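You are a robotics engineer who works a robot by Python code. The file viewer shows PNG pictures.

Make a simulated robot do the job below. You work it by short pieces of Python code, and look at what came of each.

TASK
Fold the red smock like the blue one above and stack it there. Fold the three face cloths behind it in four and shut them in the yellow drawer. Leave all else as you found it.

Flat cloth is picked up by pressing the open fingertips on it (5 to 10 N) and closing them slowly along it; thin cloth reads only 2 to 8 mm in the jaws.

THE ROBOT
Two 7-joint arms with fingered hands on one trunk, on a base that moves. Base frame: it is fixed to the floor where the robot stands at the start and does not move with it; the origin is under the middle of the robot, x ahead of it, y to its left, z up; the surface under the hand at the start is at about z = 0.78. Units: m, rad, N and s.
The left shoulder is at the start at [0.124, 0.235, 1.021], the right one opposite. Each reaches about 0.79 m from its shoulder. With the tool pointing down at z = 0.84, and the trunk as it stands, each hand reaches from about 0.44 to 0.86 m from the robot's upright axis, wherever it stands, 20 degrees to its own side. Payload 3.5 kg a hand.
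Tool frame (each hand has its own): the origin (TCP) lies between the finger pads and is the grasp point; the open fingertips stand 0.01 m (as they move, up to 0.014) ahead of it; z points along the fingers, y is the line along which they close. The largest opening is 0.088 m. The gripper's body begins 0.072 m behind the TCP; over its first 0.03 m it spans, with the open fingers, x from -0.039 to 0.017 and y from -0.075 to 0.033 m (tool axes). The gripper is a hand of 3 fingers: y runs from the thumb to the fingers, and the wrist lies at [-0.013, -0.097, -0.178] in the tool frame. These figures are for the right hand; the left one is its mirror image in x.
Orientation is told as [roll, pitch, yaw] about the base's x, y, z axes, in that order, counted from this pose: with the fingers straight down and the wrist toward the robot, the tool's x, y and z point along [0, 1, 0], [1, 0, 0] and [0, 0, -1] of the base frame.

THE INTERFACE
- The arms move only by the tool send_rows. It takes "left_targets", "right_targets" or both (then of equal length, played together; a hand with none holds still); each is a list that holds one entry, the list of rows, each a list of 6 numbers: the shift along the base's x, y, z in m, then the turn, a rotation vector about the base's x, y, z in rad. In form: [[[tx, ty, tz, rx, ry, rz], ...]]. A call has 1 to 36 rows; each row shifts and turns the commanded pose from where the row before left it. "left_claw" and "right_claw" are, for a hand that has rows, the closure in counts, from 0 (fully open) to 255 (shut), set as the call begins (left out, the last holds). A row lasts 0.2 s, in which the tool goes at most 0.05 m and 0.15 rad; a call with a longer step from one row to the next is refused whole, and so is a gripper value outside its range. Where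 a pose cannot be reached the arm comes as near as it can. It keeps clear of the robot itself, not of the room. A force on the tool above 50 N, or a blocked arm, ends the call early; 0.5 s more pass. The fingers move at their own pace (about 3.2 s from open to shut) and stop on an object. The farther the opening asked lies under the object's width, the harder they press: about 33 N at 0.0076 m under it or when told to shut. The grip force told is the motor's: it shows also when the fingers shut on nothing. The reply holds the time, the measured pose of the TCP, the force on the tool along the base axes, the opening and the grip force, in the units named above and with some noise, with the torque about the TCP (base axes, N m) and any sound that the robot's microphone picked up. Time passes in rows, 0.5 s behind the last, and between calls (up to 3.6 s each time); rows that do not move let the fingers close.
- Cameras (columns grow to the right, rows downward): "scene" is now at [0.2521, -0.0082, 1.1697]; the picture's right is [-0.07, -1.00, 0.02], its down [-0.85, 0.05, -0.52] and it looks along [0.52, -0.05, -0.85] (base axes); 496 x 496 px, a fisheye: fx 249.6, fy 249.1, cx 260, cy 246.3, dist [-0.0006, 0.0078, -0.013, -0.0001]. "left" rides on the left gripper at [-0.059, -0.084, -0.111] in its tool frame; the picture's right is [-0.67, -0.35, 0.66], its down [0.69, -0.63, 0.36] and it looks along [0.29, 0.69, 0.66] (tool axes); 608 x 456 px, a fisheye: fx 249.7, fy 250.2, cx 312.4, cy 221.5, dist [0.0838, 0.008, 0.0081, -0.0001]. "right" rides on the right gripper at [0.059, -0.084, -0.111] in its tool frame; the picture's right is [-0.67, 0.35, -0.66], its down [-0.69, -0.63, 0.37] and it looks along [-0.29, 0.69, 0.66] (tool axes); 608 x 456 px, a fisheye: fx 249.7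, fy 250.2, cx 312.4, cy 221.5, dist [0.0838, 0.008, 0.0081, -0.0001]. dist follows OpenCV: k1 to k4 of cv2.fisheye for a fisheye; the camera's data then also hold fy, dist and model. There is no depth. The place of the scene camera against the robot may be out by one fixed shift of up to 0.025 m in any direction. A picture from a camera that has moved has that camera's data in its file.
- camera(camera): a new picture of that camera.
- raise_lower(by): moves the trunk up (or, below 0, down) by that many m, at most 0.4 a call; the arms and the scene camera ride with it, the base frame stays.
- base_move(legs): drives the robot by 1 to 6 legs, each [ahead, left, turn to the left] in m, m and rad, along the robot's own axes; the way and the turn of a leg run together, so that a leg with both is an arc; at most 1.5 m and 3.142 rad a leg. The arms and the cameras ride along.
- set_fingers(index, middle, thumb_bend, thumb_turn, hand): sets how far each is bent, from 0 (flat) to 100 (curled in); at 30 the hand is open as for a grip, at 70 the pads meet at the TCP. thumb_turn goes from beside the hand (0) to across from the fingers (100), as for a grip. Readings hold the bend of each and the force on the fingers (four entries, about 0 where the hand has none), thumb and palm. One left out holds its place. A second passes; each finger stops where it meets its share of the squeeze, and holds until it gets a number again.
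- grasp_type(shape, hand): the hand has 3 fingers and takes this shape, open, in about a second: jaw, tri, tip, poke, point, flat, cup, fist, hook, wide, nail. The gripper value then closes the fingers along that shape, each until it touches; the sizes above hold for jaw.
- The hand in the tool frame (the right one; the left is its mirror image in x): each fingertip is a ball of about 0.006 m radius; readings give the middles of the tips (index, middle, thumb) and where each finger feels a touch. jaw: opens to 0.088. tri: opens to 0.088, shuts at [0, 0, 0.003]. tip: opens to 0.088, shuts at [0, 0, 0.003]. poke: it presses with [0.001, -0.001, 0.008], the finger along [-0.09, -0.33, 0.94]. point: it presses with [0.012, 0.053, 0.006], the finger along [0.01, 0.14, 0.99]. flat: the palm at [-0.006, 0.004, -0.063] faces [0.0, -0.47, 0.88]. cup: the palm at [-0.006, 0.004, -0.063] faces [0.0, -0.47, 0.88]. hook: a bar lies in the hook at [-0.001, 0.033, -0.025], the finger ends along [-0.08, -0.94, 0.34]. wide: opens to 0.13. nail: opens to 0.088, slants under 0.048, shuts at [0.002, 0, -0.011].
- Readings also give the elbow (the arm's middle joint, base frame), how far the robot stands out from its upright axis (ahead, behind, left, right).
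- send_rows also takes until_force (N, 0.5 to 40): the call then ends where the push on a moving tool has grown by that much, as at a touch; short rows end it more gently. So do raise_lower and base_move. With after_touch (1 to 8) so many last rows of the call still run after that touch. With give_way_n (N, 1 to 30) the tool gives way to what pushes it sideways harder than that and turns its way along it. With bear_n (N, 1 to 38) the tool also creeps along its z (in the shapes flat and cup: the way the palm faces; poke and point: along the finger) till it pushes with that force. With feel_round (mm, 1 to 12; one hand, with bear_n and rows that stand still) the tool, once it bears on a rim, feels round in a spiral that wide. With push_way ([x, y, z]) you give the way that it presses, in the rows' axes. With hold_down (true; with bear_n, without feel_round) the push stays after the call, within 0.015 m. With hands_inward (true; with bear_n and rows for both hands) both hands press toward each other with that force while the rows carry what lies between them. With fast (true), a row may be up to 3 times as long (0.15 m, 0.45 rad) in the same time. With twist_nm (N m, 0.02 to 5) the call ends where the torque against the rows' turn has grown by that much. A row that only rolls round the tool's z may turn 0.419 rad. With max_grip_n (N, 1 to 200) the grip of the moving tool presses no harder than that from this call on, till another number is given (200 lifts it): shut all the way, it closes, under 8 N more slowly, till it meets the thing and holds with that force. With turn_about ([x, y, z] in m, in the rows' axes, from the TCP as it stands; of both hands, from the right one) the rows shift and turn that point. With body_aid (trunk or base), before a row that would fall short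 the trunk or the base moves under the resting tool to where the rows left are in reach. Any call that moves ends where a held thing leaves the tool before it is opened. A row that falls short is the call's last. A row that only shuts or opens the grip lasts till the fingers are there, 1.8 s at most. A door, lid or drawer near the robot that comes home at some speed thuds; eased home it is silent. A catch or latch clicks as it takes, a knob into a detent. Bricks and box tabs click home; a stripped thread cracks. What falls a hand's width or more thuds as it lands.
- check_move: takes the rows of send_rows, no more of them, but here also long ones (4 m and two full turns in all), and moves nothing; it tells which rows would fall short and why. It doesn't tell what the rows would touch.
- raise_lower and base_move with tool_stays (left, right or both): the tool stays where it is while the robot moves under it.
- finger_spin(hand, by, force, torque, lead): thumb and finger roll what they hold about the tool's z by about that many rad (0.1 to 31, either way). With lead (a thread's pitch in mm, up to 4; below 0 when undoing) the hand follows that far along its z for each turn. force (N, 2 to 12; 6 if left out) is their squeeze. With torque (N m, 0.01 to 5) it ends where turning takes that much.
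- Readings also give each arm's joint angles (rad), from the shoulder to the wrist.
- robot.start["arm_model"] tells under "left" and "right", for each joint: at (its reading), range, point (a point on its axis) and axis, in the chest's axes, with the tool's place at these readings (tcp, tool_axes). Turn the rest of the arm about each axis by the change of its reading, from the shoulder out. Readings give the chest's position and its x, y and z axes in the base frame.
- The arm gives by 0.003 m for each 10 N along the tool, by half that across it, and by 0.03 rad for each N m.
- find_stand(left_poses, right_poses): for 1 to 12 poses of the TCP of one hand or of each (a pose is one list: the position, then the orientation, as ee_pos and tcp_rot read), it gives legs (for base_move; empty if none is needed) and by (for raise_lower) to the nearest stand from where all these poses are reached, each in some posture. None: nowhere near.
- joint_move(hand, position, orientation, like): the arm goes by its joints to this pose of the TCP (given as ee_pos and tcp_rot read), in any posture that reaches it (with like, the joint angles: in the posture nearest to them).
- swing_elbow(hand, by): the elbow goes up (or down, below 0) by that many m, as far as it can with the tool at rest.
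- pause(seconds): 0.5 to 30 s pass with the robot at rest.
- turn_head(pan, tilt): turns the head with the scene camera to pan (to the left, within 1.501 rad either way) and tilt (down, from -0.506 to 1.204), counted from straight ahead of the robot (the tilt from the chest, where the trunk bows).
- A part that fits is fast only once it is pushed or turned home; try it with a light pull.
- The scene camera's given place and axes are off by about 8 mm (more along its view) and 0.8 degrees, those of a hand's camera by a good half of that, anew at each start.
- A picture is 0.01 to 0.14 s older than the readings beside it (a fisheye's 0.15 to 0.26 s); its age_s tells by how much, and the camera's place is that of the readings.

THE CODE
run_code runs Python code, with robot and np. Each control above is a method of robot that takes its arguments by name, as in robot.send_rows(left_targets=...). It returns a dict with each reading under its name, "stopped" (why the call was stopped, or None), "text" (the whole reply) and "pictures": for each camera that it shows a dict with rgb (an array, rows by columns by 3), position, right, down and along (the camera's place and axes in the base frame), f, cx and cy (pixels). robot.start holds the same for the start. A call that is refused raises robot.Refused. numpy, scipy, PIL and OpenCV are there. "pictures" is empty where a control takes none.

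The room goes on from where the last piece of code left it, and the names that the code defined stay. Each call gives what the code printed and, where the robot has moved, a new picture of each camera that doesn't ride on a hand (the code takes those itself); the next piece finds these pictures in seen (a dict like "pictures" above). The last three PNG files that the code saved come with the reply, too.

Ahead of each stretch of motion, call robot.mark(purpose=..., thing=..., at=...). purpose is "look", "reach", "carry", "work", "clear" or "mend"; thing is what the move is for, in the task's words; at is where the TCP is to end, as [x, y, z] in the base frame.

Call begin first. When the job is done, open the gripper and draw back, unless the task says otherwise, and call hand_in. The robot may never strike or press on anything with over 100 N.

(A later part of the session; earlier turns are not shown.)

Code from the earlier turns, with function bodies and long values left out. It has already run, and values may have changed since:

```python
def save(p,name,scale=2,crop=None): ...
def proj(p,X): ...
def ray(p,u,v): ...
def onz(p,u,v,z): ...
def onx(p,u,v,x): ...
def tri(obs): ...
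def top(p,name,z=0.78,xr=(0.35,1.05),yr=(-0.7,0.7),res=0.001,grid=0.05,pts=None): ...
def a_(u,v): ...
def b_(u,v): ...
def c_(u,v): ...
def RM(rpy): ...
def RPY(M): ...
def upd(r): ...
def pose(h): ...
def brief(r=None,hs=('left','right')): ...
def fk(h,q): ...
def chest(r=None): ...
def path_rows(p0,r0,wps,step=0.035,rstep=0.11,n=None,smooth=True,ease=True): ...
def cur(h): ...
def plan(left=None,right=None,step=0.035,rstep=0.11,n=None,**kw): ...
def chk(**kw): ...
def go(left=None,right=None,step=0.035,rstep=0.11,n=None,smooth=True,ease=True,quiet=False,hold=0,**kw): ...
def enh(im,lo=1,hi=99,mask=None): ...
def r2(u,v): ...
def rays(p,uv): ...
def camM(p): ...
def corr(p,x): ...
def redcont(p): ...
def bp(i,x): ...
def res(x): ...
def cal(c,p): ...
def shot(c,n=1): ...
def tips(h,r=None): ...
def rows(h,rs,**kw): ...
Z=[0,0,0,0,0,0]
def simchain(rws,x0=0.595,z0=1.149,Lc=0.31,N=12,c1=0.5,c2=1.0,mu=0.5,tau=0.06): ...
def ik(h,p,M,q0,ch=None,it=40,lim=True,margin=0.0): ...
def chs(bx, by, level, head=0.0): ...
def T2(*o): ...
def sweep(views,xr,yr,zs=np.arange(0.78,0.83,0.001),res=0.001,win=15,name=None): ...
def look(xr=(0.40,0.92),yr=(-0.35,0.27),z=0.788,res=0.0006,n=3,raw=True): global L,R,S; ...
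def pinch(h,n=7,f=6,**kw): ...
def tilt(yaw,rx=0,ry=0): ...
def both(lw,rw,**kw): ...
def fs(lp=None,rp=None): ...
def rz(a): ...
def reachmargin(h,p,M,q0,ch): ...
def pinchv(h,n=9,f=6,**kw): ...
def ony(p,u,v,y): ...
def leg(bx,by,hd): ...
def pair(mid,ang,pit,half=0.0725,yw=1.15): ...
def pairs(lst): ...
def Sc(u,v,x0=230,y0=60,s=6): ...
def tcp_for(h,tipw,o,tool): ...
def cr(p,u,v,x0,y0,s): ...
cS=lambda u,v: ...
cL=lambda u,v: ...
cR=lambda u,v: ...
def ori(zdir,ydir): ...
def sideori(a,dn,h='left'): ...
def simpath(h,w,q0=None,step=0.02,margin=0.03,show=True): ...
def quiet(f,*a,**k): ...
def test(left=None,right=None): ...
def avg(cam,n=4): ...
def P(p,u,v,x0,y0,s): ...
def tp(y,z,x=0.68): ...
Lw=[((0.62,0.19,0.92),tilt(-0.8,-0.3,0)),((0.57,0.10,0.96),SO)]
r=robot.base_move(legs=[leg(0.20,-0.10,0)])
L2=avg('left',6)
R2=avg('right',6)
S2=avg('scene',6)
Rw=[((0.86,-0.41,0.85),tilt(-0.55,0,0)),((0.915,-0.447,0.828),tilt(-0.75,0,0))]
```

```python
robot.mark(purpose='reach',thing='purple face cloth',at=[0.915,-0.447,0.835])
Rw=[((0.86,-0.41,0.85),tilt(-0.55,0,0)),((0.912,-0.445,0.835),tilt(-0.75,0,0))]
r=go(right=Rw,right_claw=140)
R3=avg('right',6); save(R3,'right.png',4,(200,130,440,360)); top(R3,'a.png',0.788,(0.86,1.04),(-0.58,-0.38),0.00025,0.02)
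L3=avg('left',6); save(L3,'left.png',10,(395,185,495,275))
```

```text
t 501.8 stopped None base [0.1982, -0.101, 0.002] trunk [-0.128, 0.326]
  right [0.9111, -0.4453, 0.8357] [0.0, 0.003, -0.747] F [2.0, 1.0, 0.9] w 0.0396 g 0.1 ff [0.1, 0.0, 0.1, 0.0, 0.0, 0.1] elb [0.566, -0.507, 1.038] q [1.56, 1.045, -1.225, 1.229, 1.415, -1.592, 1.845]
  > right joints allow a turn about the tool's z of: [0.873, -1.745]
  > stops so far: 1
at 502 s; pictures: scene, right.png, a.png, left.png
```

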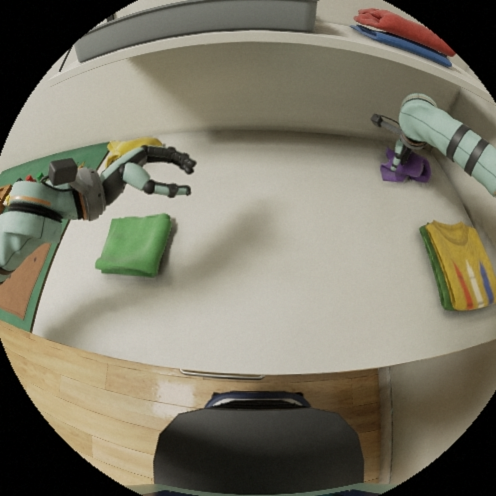

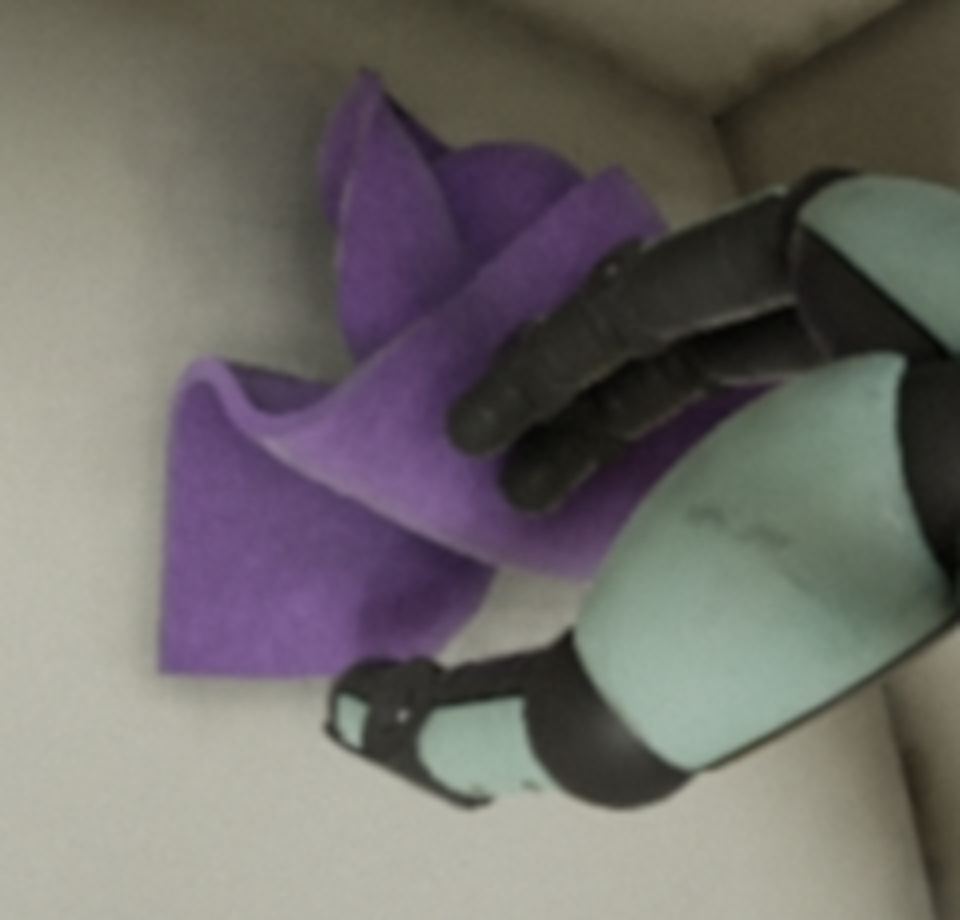

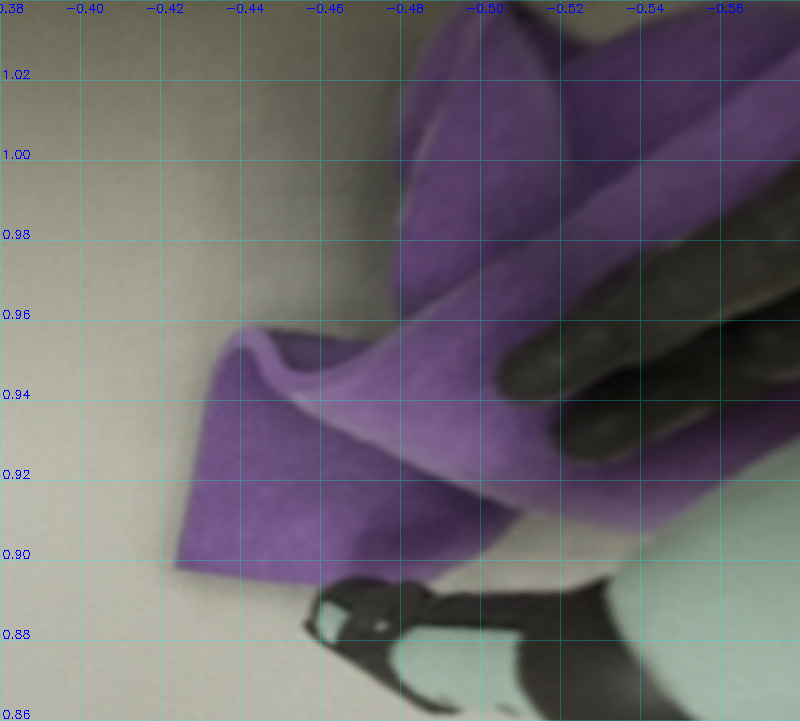

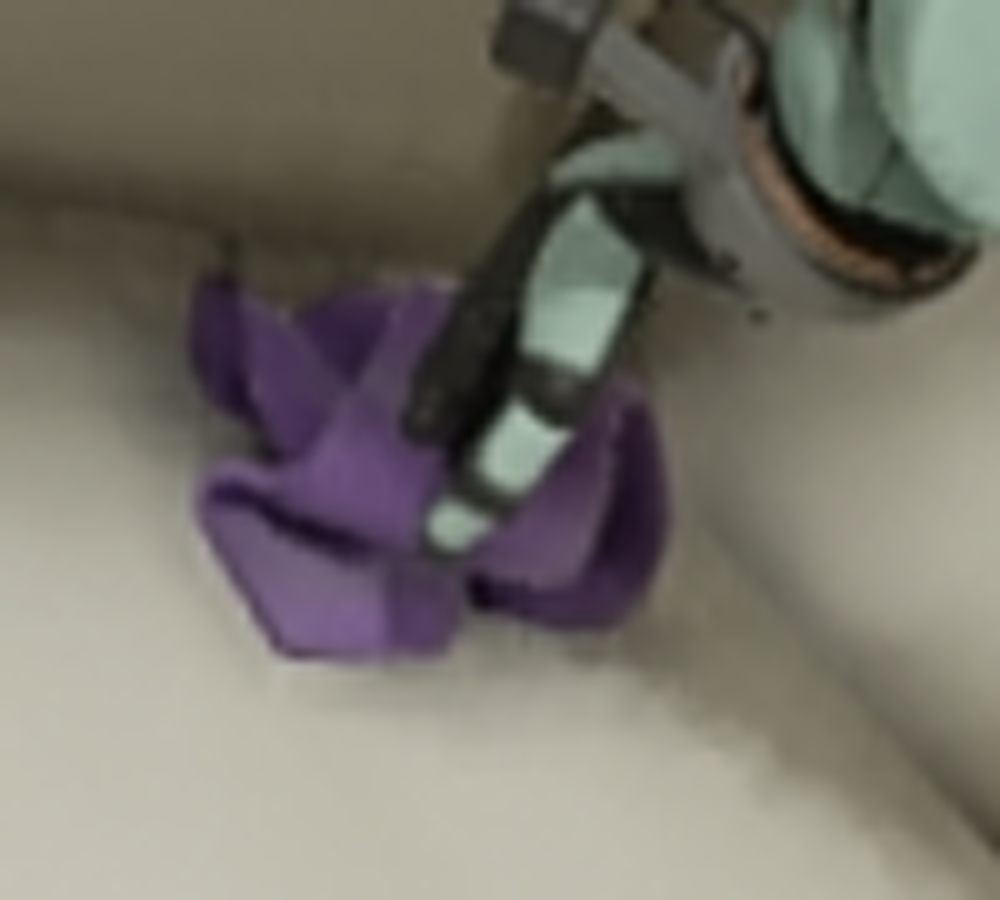

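```python
a=lambda u,v:P(R2,u,v,295,150,9); b=lambda u,v:P(R3,u,v,200,130,4); c=lambda u,v:P(L3,u,v,395,185,10)
print('corner',T2(a(120,575),b(161,670)),T2(b(161,670),c(283,655)))
print('roll top',T2(a(290,285),b(207,358)),T2(b(207,358),c(222,462)))
print('far tip',T2(a(560,95),b(368,72)),T2(b(368,72),c(228,275)))
print('flap corner',T2(b(618,168),c(420,287)))
print('near edge end',T2(b(430,662),c(447,652)))
print('roll/patch',T2(b(495,570),c(462,575)))
print('dip',T2(a(370,345),b(285,420)),T2(b(285,420),c(280,468)))
print(tips('right'))
```

```text
corner (array([ 0.8981, -0.4247,  0.7882]), array([0.0003, 0.0003])) (array([ 0.8995, -0.4229,  0.7886]), array([0.0018, 0.0018]))
roll top (array([ 0.9522, -0.4359,  0.8003]), array([0.0006, 0.0006])) (array([ 0.9525, -0.432 ,  0.8038]), array([0.0022, 0.0022]))
far tip (array([ 1.0204, -0.477 ,  0.8144]), array([0.0001, 0.0001])) (array([ 1.0135, -0.4692,  0.8221]), array([0.0008, 0.0008]))
flap corner (array([ 0.9927, -0.5222,  0.8405]), array([0.0023, 0.0023]))
near edge end (array([ 0.8936, -0.4762,  0.7968]), array([0.0018, 0.0018]))
roll/patch (array([ 0.9088, -0.4862,  0.8093]), array([0.0021, 0.0021]))
dip (array([ 0.9359, -0.4415,  0.8134]), array([0.0002, 0.0002])) (array([ 0.9393, -0.4388,  0.813 ]), array([0.0042, 0.0042]))
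[[ 0.93317026 -0.46001307  0.83242141]
 [ 0.92412959 -0.4696316   0.83302171]
 [ 0.89237492 -0.42768784  0.83387711]]
at 502 s; pictures: none, as the robot has not moved
```

```python
Rw=[((0.905,-0.452,0.812),tilt(-1.5,0,0)),((0.905,-0.456,0.797),tilt(-1.5,0,0))]
test(right=Rw)
```

```text
every row is in reach
right fingertips at the last pose, as now bent (base frame): [[0.912, -0.481, 0.794], [0.898, -0.482, 0.794], [0.903, -0.43, 0.795]]
right elbow zmin 1.014 ymin -0.499 ymax -0.419 end [ 0.607 -0.419  1.014] err 0.0001 q [ 1.62  0.72 -1.3   0.69  1.6  -1.96  2.48]
at 502 s; pictures: scene
```

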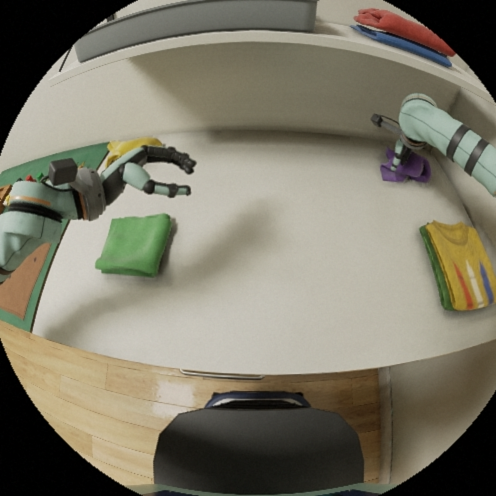

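```python
robot.mark(purpose='reach',thing='purple face cloth',at=[0.905,-0.456,0.793])
Rw=[((0.899,-0.452,0.818),tilt(-1.45,0,0)),((0.9055,-0.456,0.7965),tilt(-1.5,0,0))]
r=go(right=Rw,right_claw=146,step=0.015)
R3=avg('right',4); save(R3,'right.png',4,(200,130,440,360)); L3=avg('left',6); save(L3,'left.png',10,(395,185,495,275)); print(tips('right'))
```

```text
t 504.8 stopped None base [0.1982, -0.101, 0.002] trunk [-0.128, 0.326]
  right [0.9057, -0.4557, 0.7964] [-0.005, -0.003, -1.501] F [1.5, -0.3, 0.5] w 0.0376 g 0.1 ff [0.0, 0.1, 0.1, 0.0, 0.0, 0.0] elb [0.605, -0.425, 1.015] q [1.611, 0.737, -1.286, 0.731, 1.6, -1.988, 2.512]
  > right joints allow a turn about the tool's z of: [0.175, -2.443]
  > stops so far: 1
[[ 0.91197462 -0.47973078  0.79315026]
 [ 0.89827231 -0.48018788  0.79301726]
 [ 0.90350199 -0.43009526  0.79492492]]
at 505 s; pictures: scene, right.png, left.png
```

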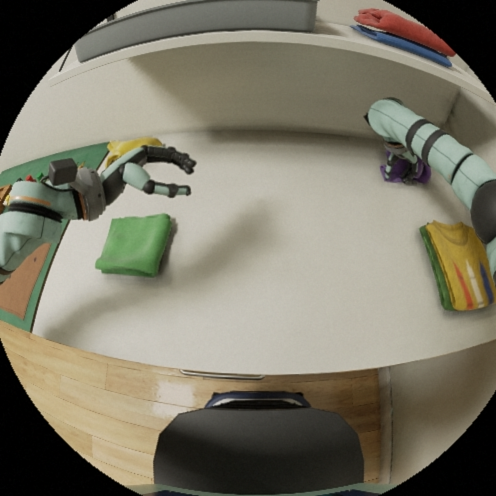

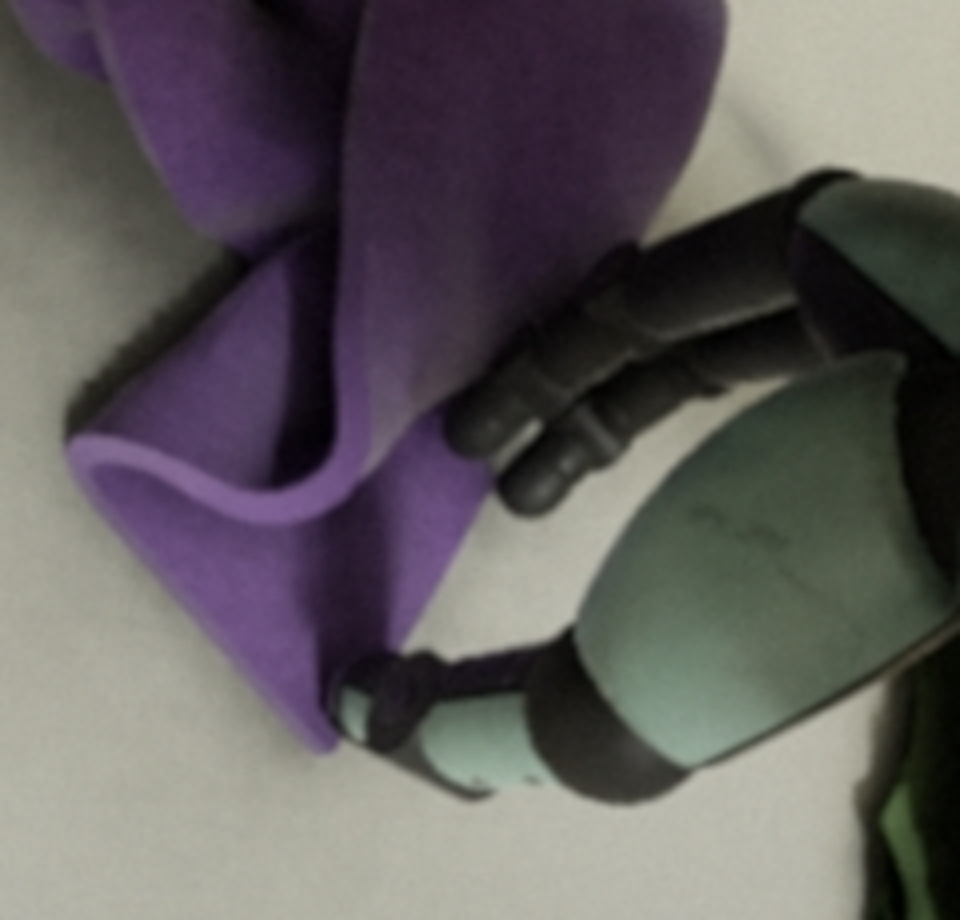

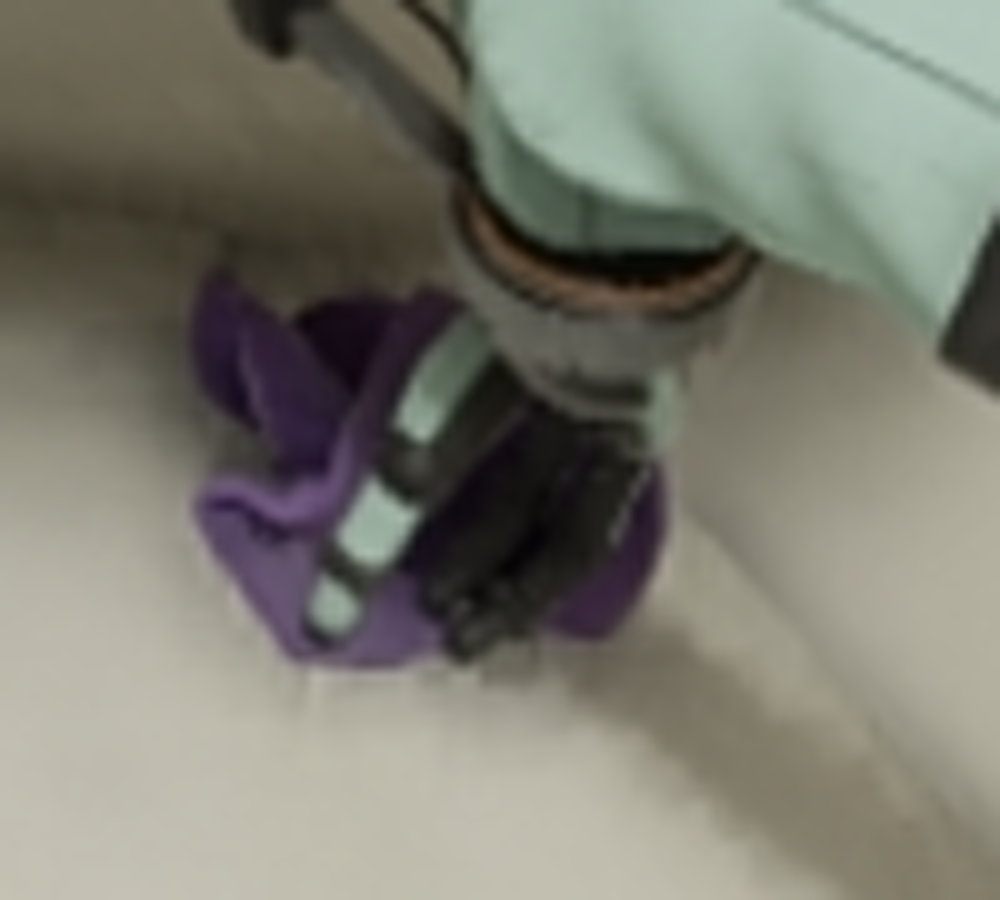

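```python
robot.mark(purpose='work',thing='purple face cloth',at=[0.895,-0.445,0.83])
r=go(right=[((0.9115,-0.4575,0.797),None),((0.9115,-0.4575,0.7915),None)],step=0.006,quiet=True)
r=rows('right',[Z]*3,bear_n=9)
r=rows('right',[Z]*7,bear_n=9,right_claw=255)
R4=avg('right',2); save(R4,'a.png',4,(200,130,440,360))
r=go(right=[((0.895,-0.445,0.83),tilt(-1.3,0,0))],step=0.012)
R3=avg('right',2); save(R3,'right.png',2); L3=avg('left',6); save(L3,'left.png',10,(395,185,495,275))
```

```text
t 506.8 stopped None base [0.1982, -0.101, 0.002] trunk [-0.128, 0.326]
  right [0.9118, -0.4572, 0.793] [-0.002, -0.007, -1.501] F [1.6, -0.7, 7.4] w 0.0368 g 0.1 ff [0.1, 0.0, 0.0, 0.0, 0.1, 0.1] elb [0.609, -0.41, 1.011] q [1.618, 0.686, -1.29, 0.625, 1.562, -1.934, 2.442]
  > left_mean force: [1.41, 0.6, -0.97]
  > right_mean force: [1.19, -0.49, 6.86]
  > right joints allow a turn about the tool's z of: [0.0, -2.443]
  > stops so far: 1
t 510.4 stopped None base [0.1982, -0.101, 0.002] trunk [-0.128, 0.326]
  right [0.912, -0.4575, 0.7919] [-0.002, -0.007, -1.501] F [-0.3, -1.2, 8.7] w 0.0 g 32.9 ff [0.2, 0.0, 0.0, 0.0, 0.0, 0.0] elb [0.609, -0.41, 1.011] q [1.618, 0.684, -1.288, 0.621, 1.559, -1.93, 2.44]
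  > left_mean force: [1.58, 0.6, -0.84]
  > right_mean force: [0.53, -0.92, 8.61]
  > right joints allow a turn about the tool's z of: [0.0, -2.443]
  > stops so far: 1
t 511.8 stopped None base [0.1982, -0.101, 0.002] trunk [-0.128, 0.326]
  right [0.894, -0.4457, 0.8271] [0.003, -0.002, -1.3] F [3.1, 0.2, -2.7] w 0.0 g 32.5 ff [0.0, 0.1, 0.0, 0.1, 0.0, 0.1] elb [0.588, -0.47, 1.032] q [1.604, 0.904, -1.257, 1.07, 1.609, -2.018, 2.485]
  > right joints allow a turn about the tool's z of: [0.524, -2.443]
  > stops so far: 1
at 512 s; pictures: scene, a.png, right.png, left.png
```

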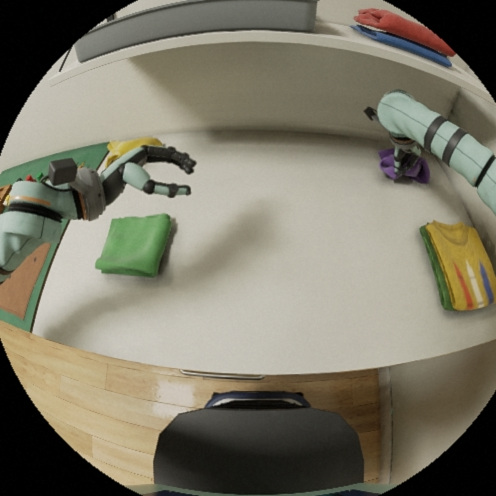

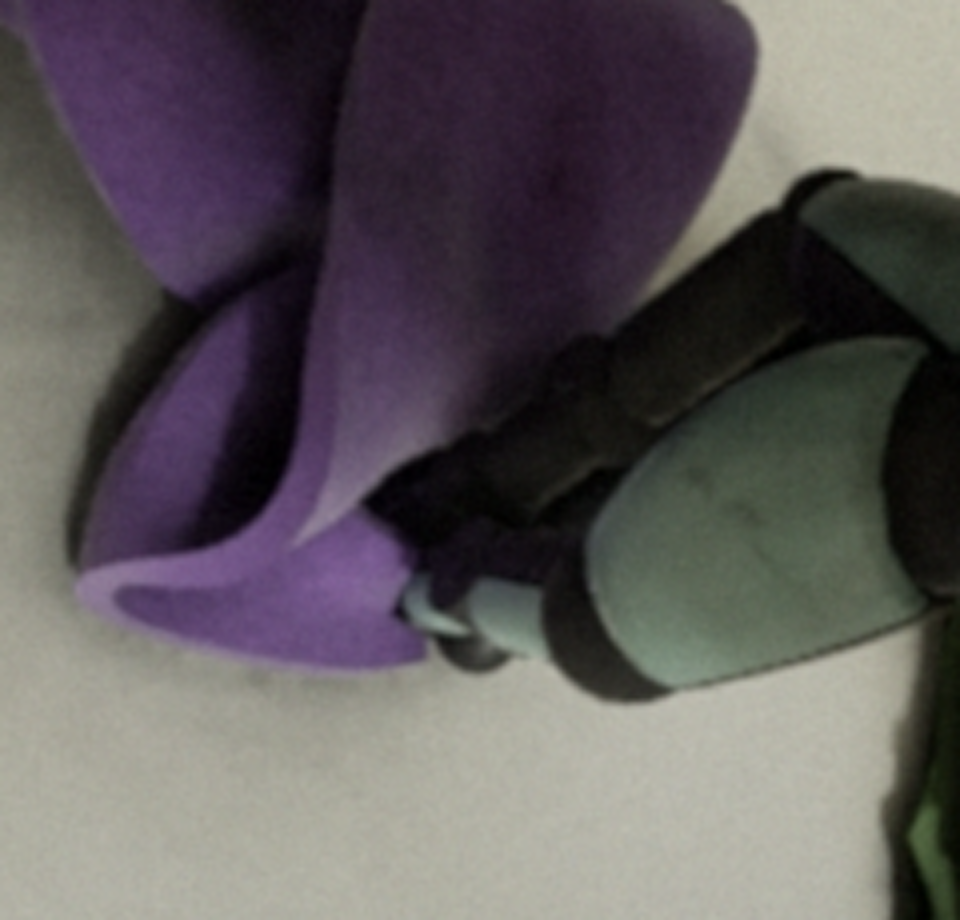

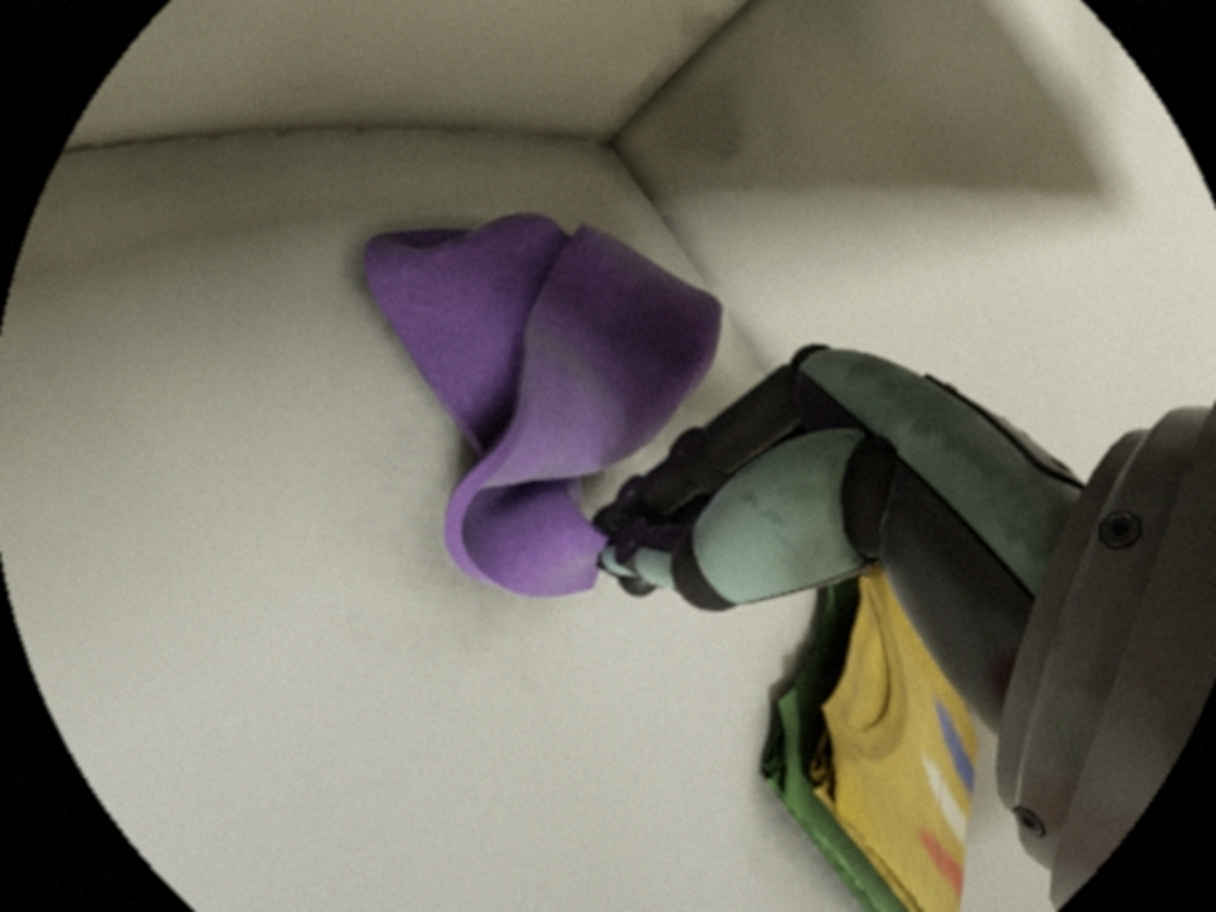

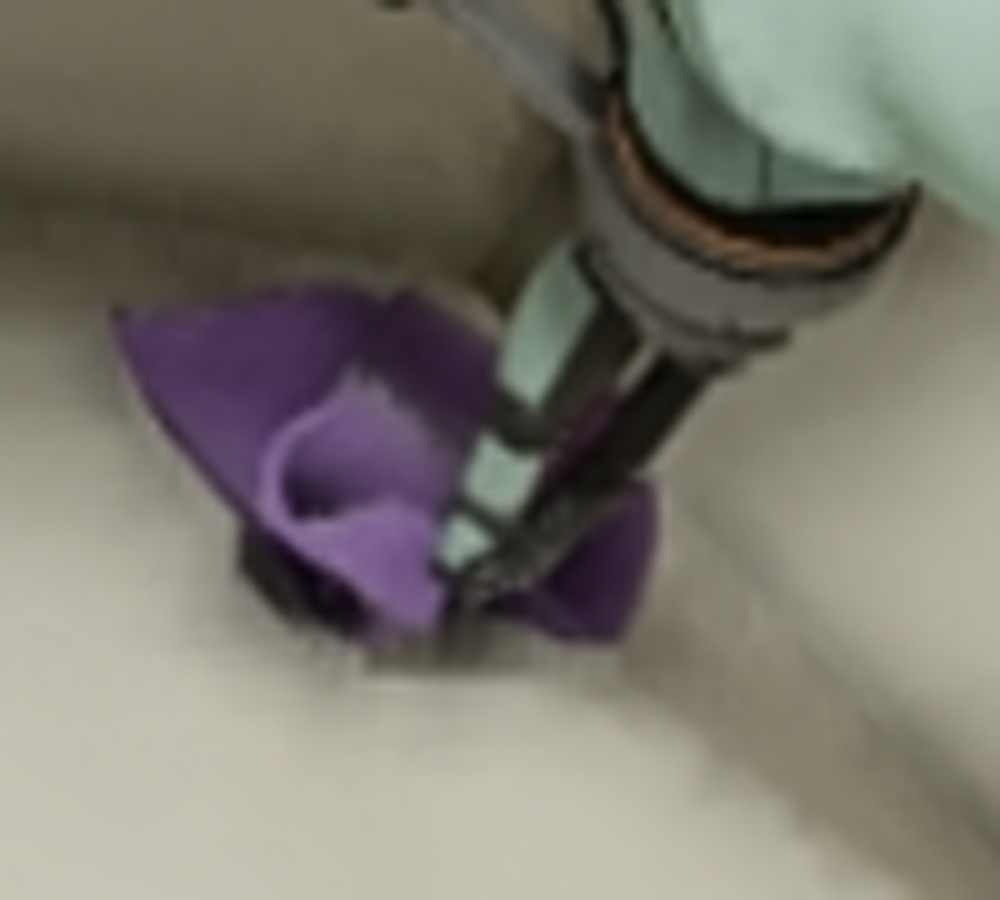

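```python
Rw=[((0.83,-0.35,0.86),tilt(-0.8,0,0)),((0.75,-0.28,0.88),tilt(-0.3,0,0)),((0.715,-0.25,1.0),tilt(0.1,0,-0.1)),((0.71,-0.24,1.14),tilt(0.3,0,-0.3))]
test(right=Rw)
```

```text
every row is in reach
right fingertips at the last pose, as now bent (base frame): [[0.71, -0.233, 1.137], [0.704, -0.249, 1.139], [0.706, -0.24, 1.137]]
right elbow zmin 1.032 ymin -0.543 ymax -0.472 end [ 0.522 -0.532  1.153] err 0.0002 q [ 1.94  1.27 -0.77  2.08  1.95 -1.91  1.55]
at 512 s; pictures: scene
```

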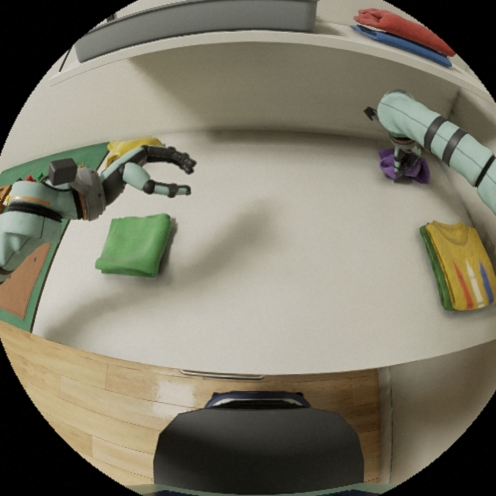

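```python
robot.mark(purpose='carry',thing='purple face cloth',at=[0.71,-0.24,1.14])
r=go(right=Rw,step=0.028)
```

```text
t 516.8 stopped None base [0.1982, -0.101, 0.002] trunk [-0.128, 0.326]
  right [0.7099, -0.2392, 1.1405] [-0.091, -0.279, 0.307] F [2.4, 1.8, -0.7] w 0.0 g 32.6 ff [0.1, 0.1, 0.0, 0.1, 0.0, 0.0] elb [0.519, -0.532, 1.159] q [1.974, 1.278, -0.798, 2.082, 1.972, -1.913, 1.567]
  > right joints allow a turn about the tool's z of: [1.396, -1.571]
  > stops so far: 1
at 517 s; pictures: scene
```

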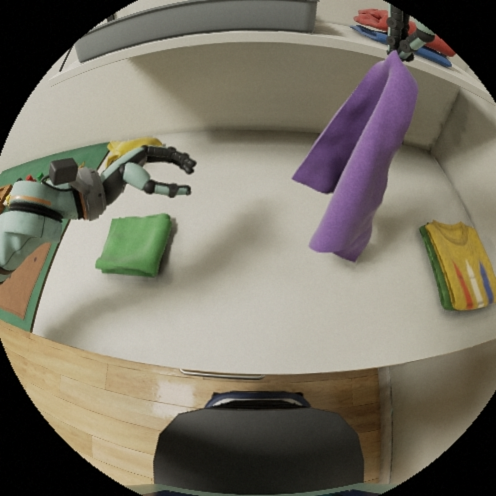

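```python
S2=avg('scene',4); L2=avg('left',3); R2=avg('right',3); save(S2,'a.png',2); save(L2,'left.png',2); save(R2,'right.png',2); brief()
```

```text
t 516.8 stopped None base [0.1982, -0.101, 0.002] trunk [-0.128, 0.326]
  left [0.6983, -0.0028, 0.9592] [-1.119, 0.004, 0.08] F [2.6, 1.2, -2.6] w 0.0344 g 0.1 ff [0.1, 0.0, 0.1, 0.0, 0.0, 0.0] elb [0.448, 0.399, 0.968] q [0.846, 1.269, -0.459, 2.361, 1.108, -0.794, 2.086]
  right [0.7099, -0.2392, 1.1405] [-0.091, -0.279, 0.307] F [2.4, 1.8, -0.7] w 0.0 g 32.6 ff [0.1, 0.1, 0.0, 0.1, 0.0, 0.0] elb [0.519, -0.532, 1.159] q [1.974, 1.278, -0.798, 2.082, 1.972, -1.913, 1.567]
  > right joints allow a turn about the tool's z of: [1.396, -1.571]
  > stops so far: 1
at 518 s; pictures: a.png, left.png, right.png
```

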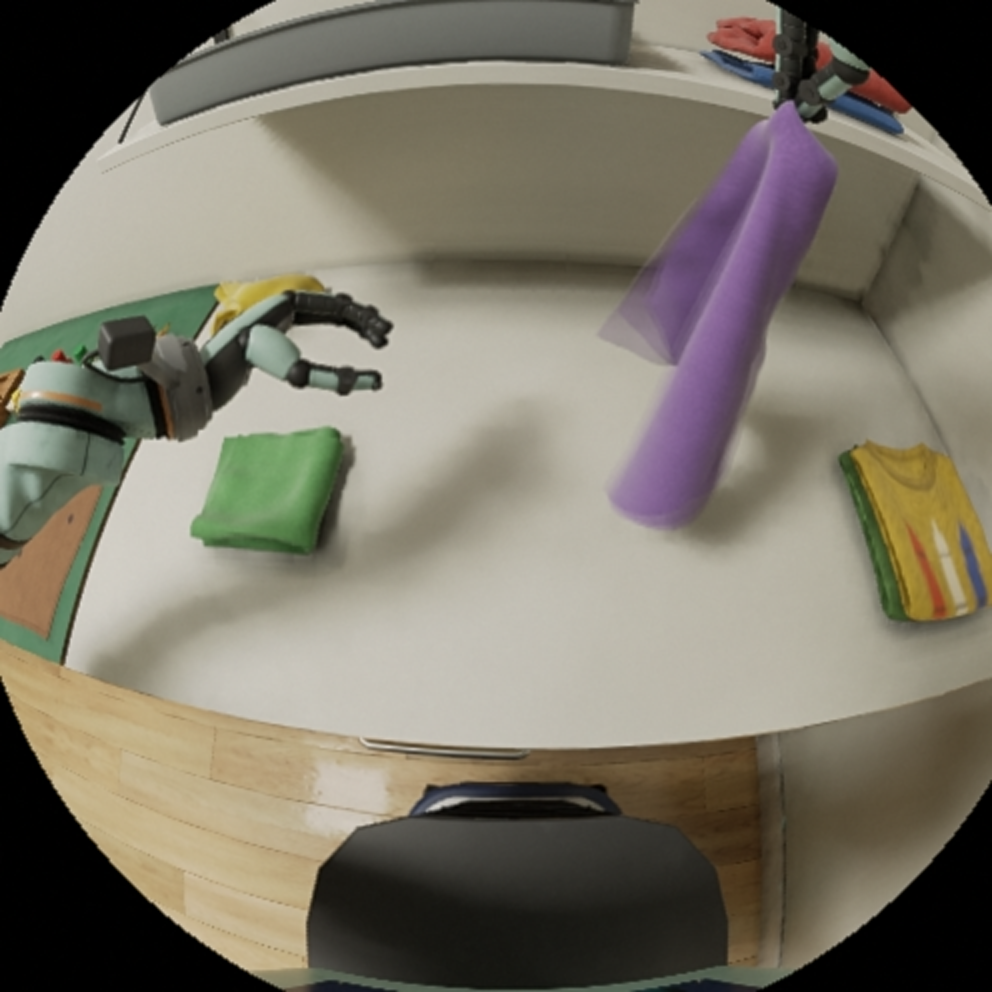

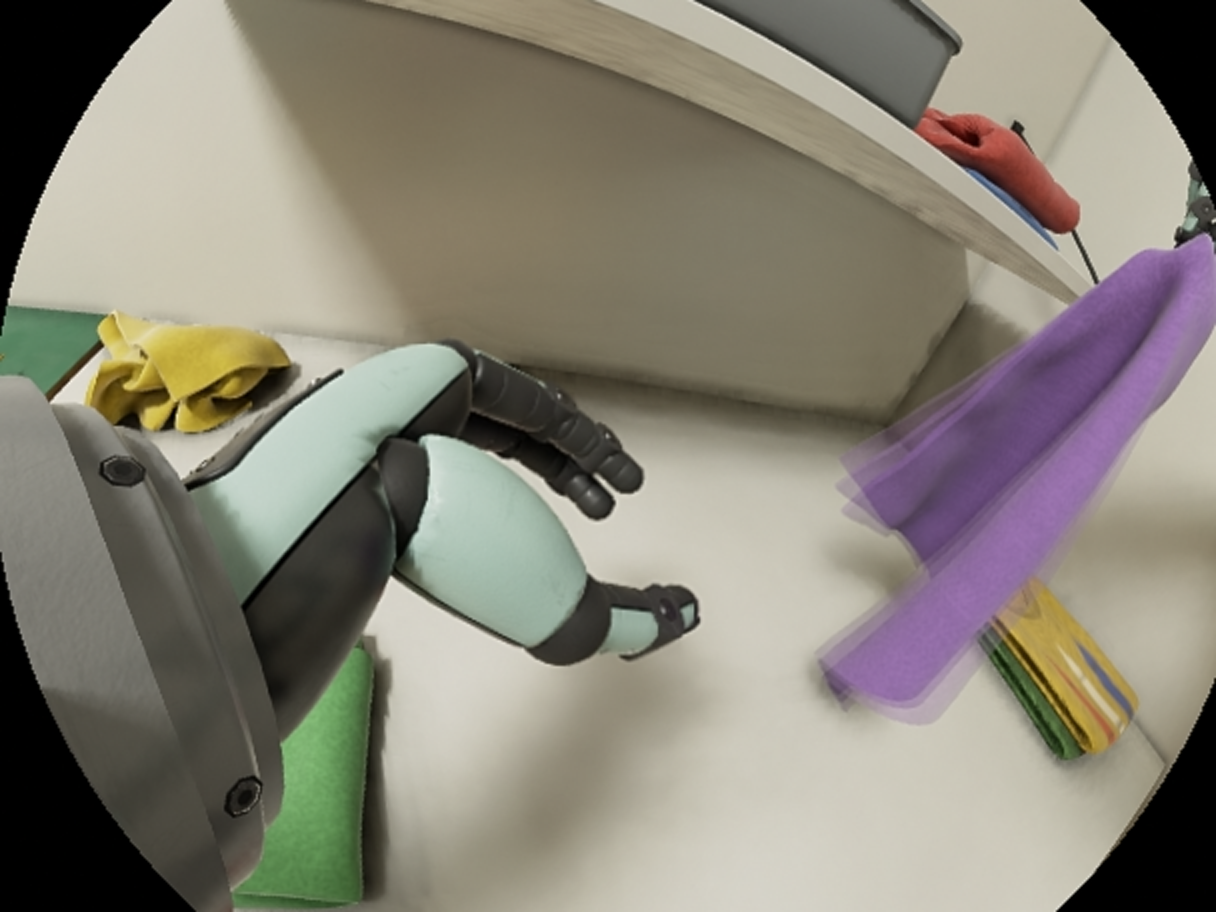

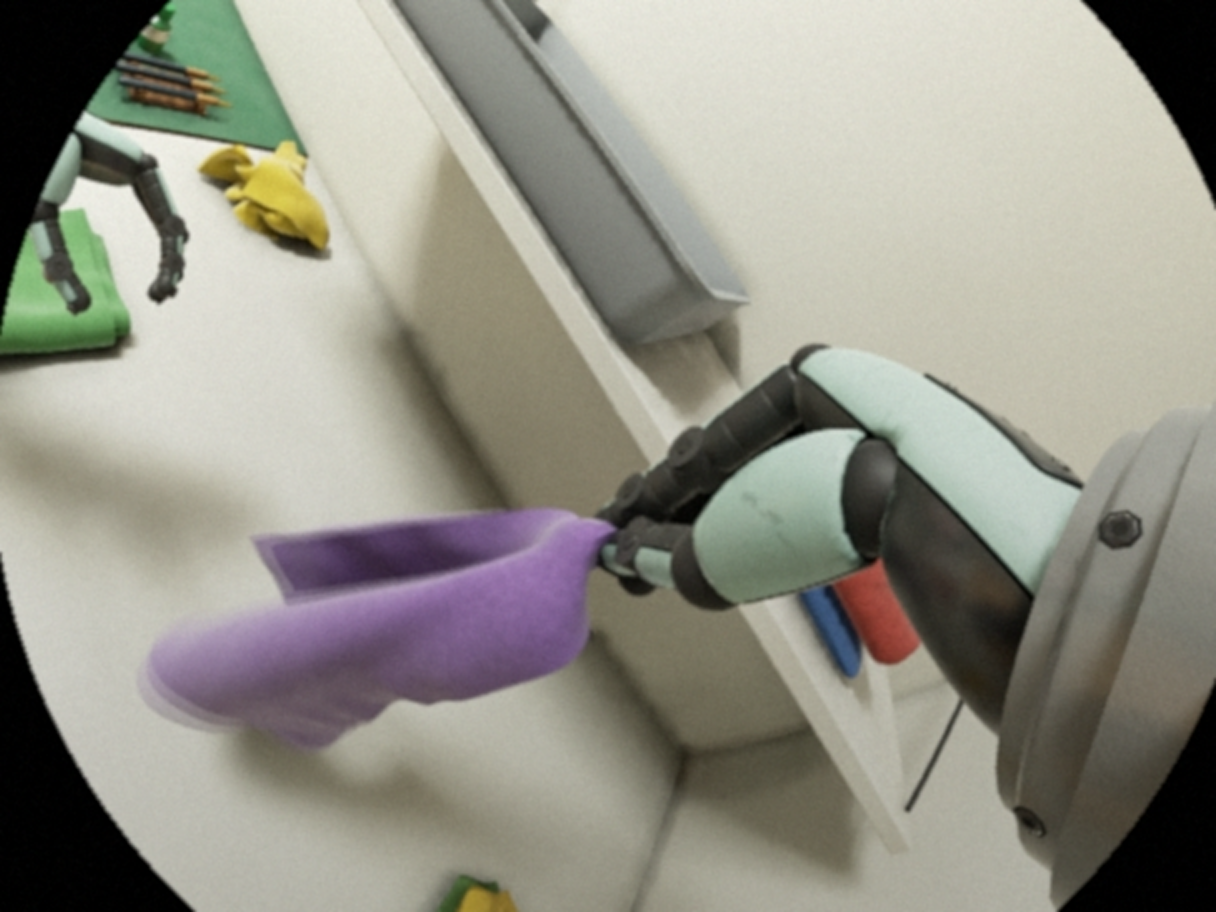

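```python
for i in range(6): shot('scene')
S2=avg('scene',3); L2=avg('left',3); R2=avg('right',3); save(S2,'a.png',4,(250,30,450,280)); save(L2,'left.png',4,(380,100,608,380)); save(R2,'right.png',4,(50,220,330,400))
```

```text
at 522 s; pictures: a.png, left.png, right.png
```

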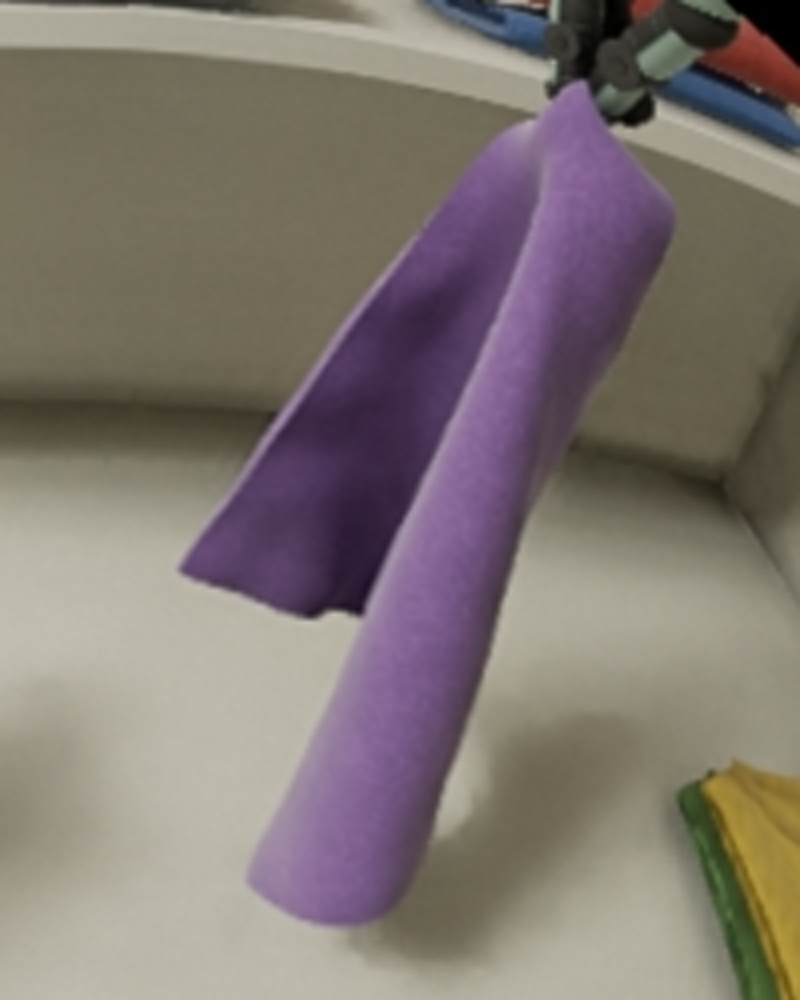

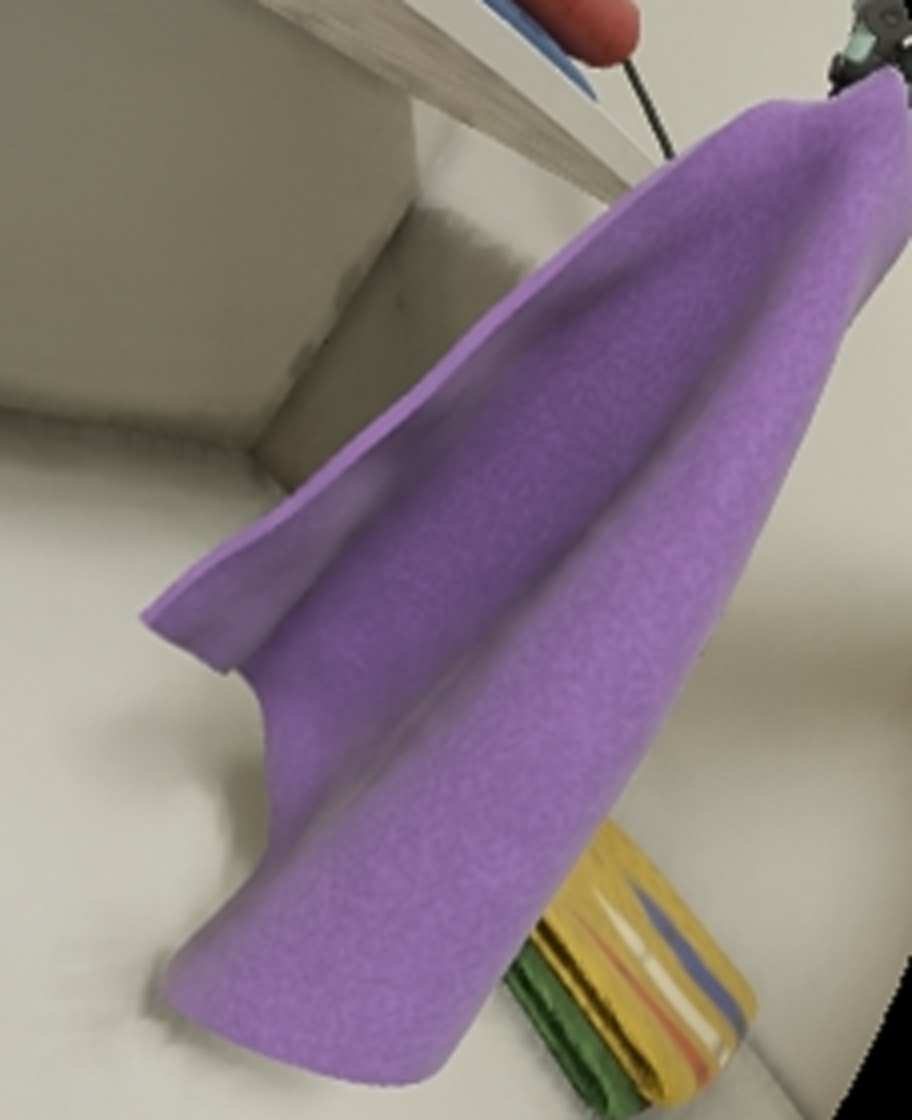

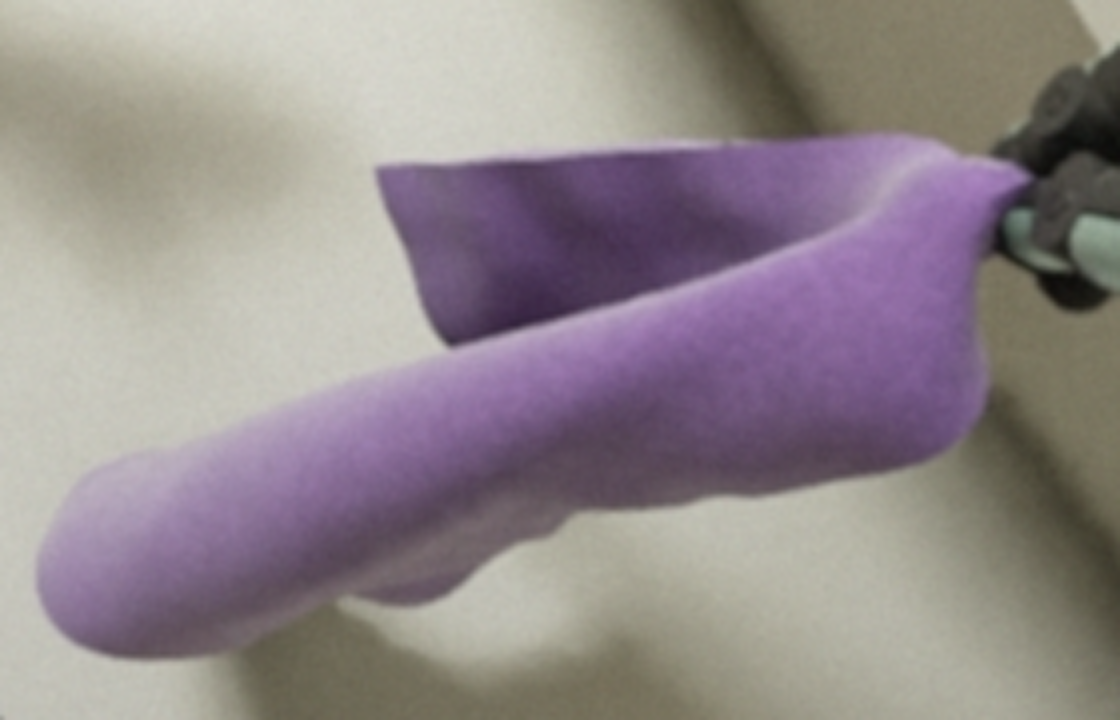

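```python
s=lambda u,v:P(S2,u,v,250,30,4); l=lambda u,v:P(L2,u,v,380,100,4); rr=lambda u,v:P(R2,u,v,50,220,4)
print('corner LR',T2(l(140,618),rr(377,168)),'SL',T2(s(179,570),l(140,618)),'SR',T2(s(179,570),rr(377,168)))
print('hem bend',T2(l(226,673),rr(432,322)),T2(s(310,617),l(226,673)))
print('top bulge',T2(l(765,102),rr(900,135)),T2(s(515,125),l(765,102)))
print('low tip',T2(s(248,878),l(165,985)),T2(l(165,985),rr(75,480)))
print('roll low',T2(s(350,926),l(425,1082)))
```

```text
corner LR (array([ 0.7487, -0.1597,  0.9241]), array([0.0027, 0.0027])) SL (array([ 0.7531, -0.1637,  0.9217]), array([0.0012, 0.0012])) SR (array([ 0.7427, -0.1615,  0.9292]), array([0.0002, 0.0002]))
hem bend (array([ 0.7422, -0.2087,  0.9084]), array([0.0006, 0.0006])) (array([ 0.7486, -0.2214,  0.9012]), array([0.0002, 0.0002]))
top bulge (array([ 0.7189, -0.226 ,  1.1239]), array([0.004, 0.004])) (array([ 0.7241, -0.235 ,  1.1268]), array([0.0023, 0.0023]))
low tip (array([ 0.6741, -0.2004,  0.8218]), array([0.0049, 0.0049])) (array([ 0.6583, -0.186 ,  0.8375]), array([0.0156, 0.0156]))
roll low (array([ 0.6112, -0.2179,  0.8801]), array([0.0016, 0.0016]))
at 522 s; pictures: none, as the robot has not moved
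```

```python
zd,SO2=sideori(-0.03,0.45)
Lw=[((0.742,-0.09,0.965),SO2),((0.747,-0.135,0.952),SO2)]
test(left=Lw+[((0.745,-0.18,0.932),SO2)])
```

```text
every row is in reach
left fingertips at the last pose, as now bent (base frame): [[0.768, -0.187, 0.935], [0.769, -0.18, 0.922], [0.72, -0.182, 0.931]]
left elbow zmin 0.904 ymin 0.244 ymax 0.390 end [0.562 0.244 0.904] err 0.0003 q [ 1.19  0.65 -0.78  1.97  0.9  -0.98  2.09]
at 522 s; pictures: scene
```

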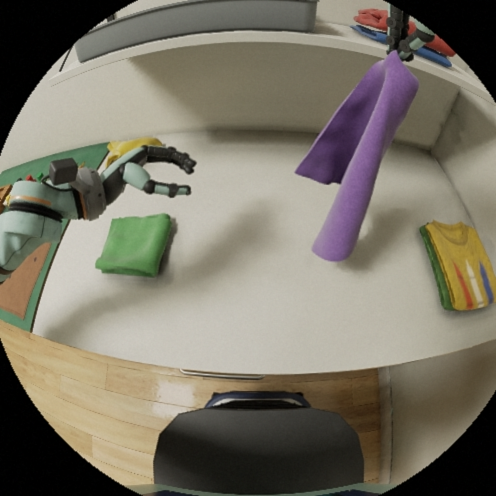

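```python
zd,SO2=sideori(-0.05,0.62)
Lw=[((0.742,-0.09,0.975),SO2),((0.747,-0.137,0.955),SO2)]
test(left=Lw+[((0.745,-0.18,0.932),SO2)])
robot.mark(purpose='reach',thing='purple face cloth',at=[0.745,-0.18,0.932])
r=go(left=Lw,step=0.028)
S2=avg('scene',3); L2=avg('left',2); R2=avg('right',2); save(S2,'a.png',5,(230,80,400,240)); save(L2,'left.png',4,(240,130,480,380)); save(R2,'right.png',5,(50,180,250,360))
```

```text
every row is in reach
left fingertips at the last pose, as now bent (base frame): [[0.768, -0.188, 0.934], [0.769, -0.179, 0.923], [0.72, -0.181, 0.931]]
left elbow zmin 0.943 ymin 0.242 ymax 0.390 end [0.581 0.242 0.943] err 0.0003 q [ 1.33  0.69 -0.86  1.95  1.03 -1.11  2.09]
t 524.0 stopped None base [0.1982, -0.101, 0.002] trunk [-0.128, 0.326]
  left [0.7474, -0.1376, 0.955] [-0.951, 0.004, -0.052] F [0.6, 0.7, 0.1] w 0.0344 g 0.2 ff [0.1, 0.0, 0.0, 0.1, 0.0, 0.1] elb [0.57, 0.28, 0.963] q [1.326, 0.833, -0.796, 2.03, 1.169, -1.098, 2.039]
  > left joints allow a turn about the tool's z of: [0.698, -1.745]
  > stops so far: 1
at 525 s; pictures: scene, a.png, left.png, right.png
```

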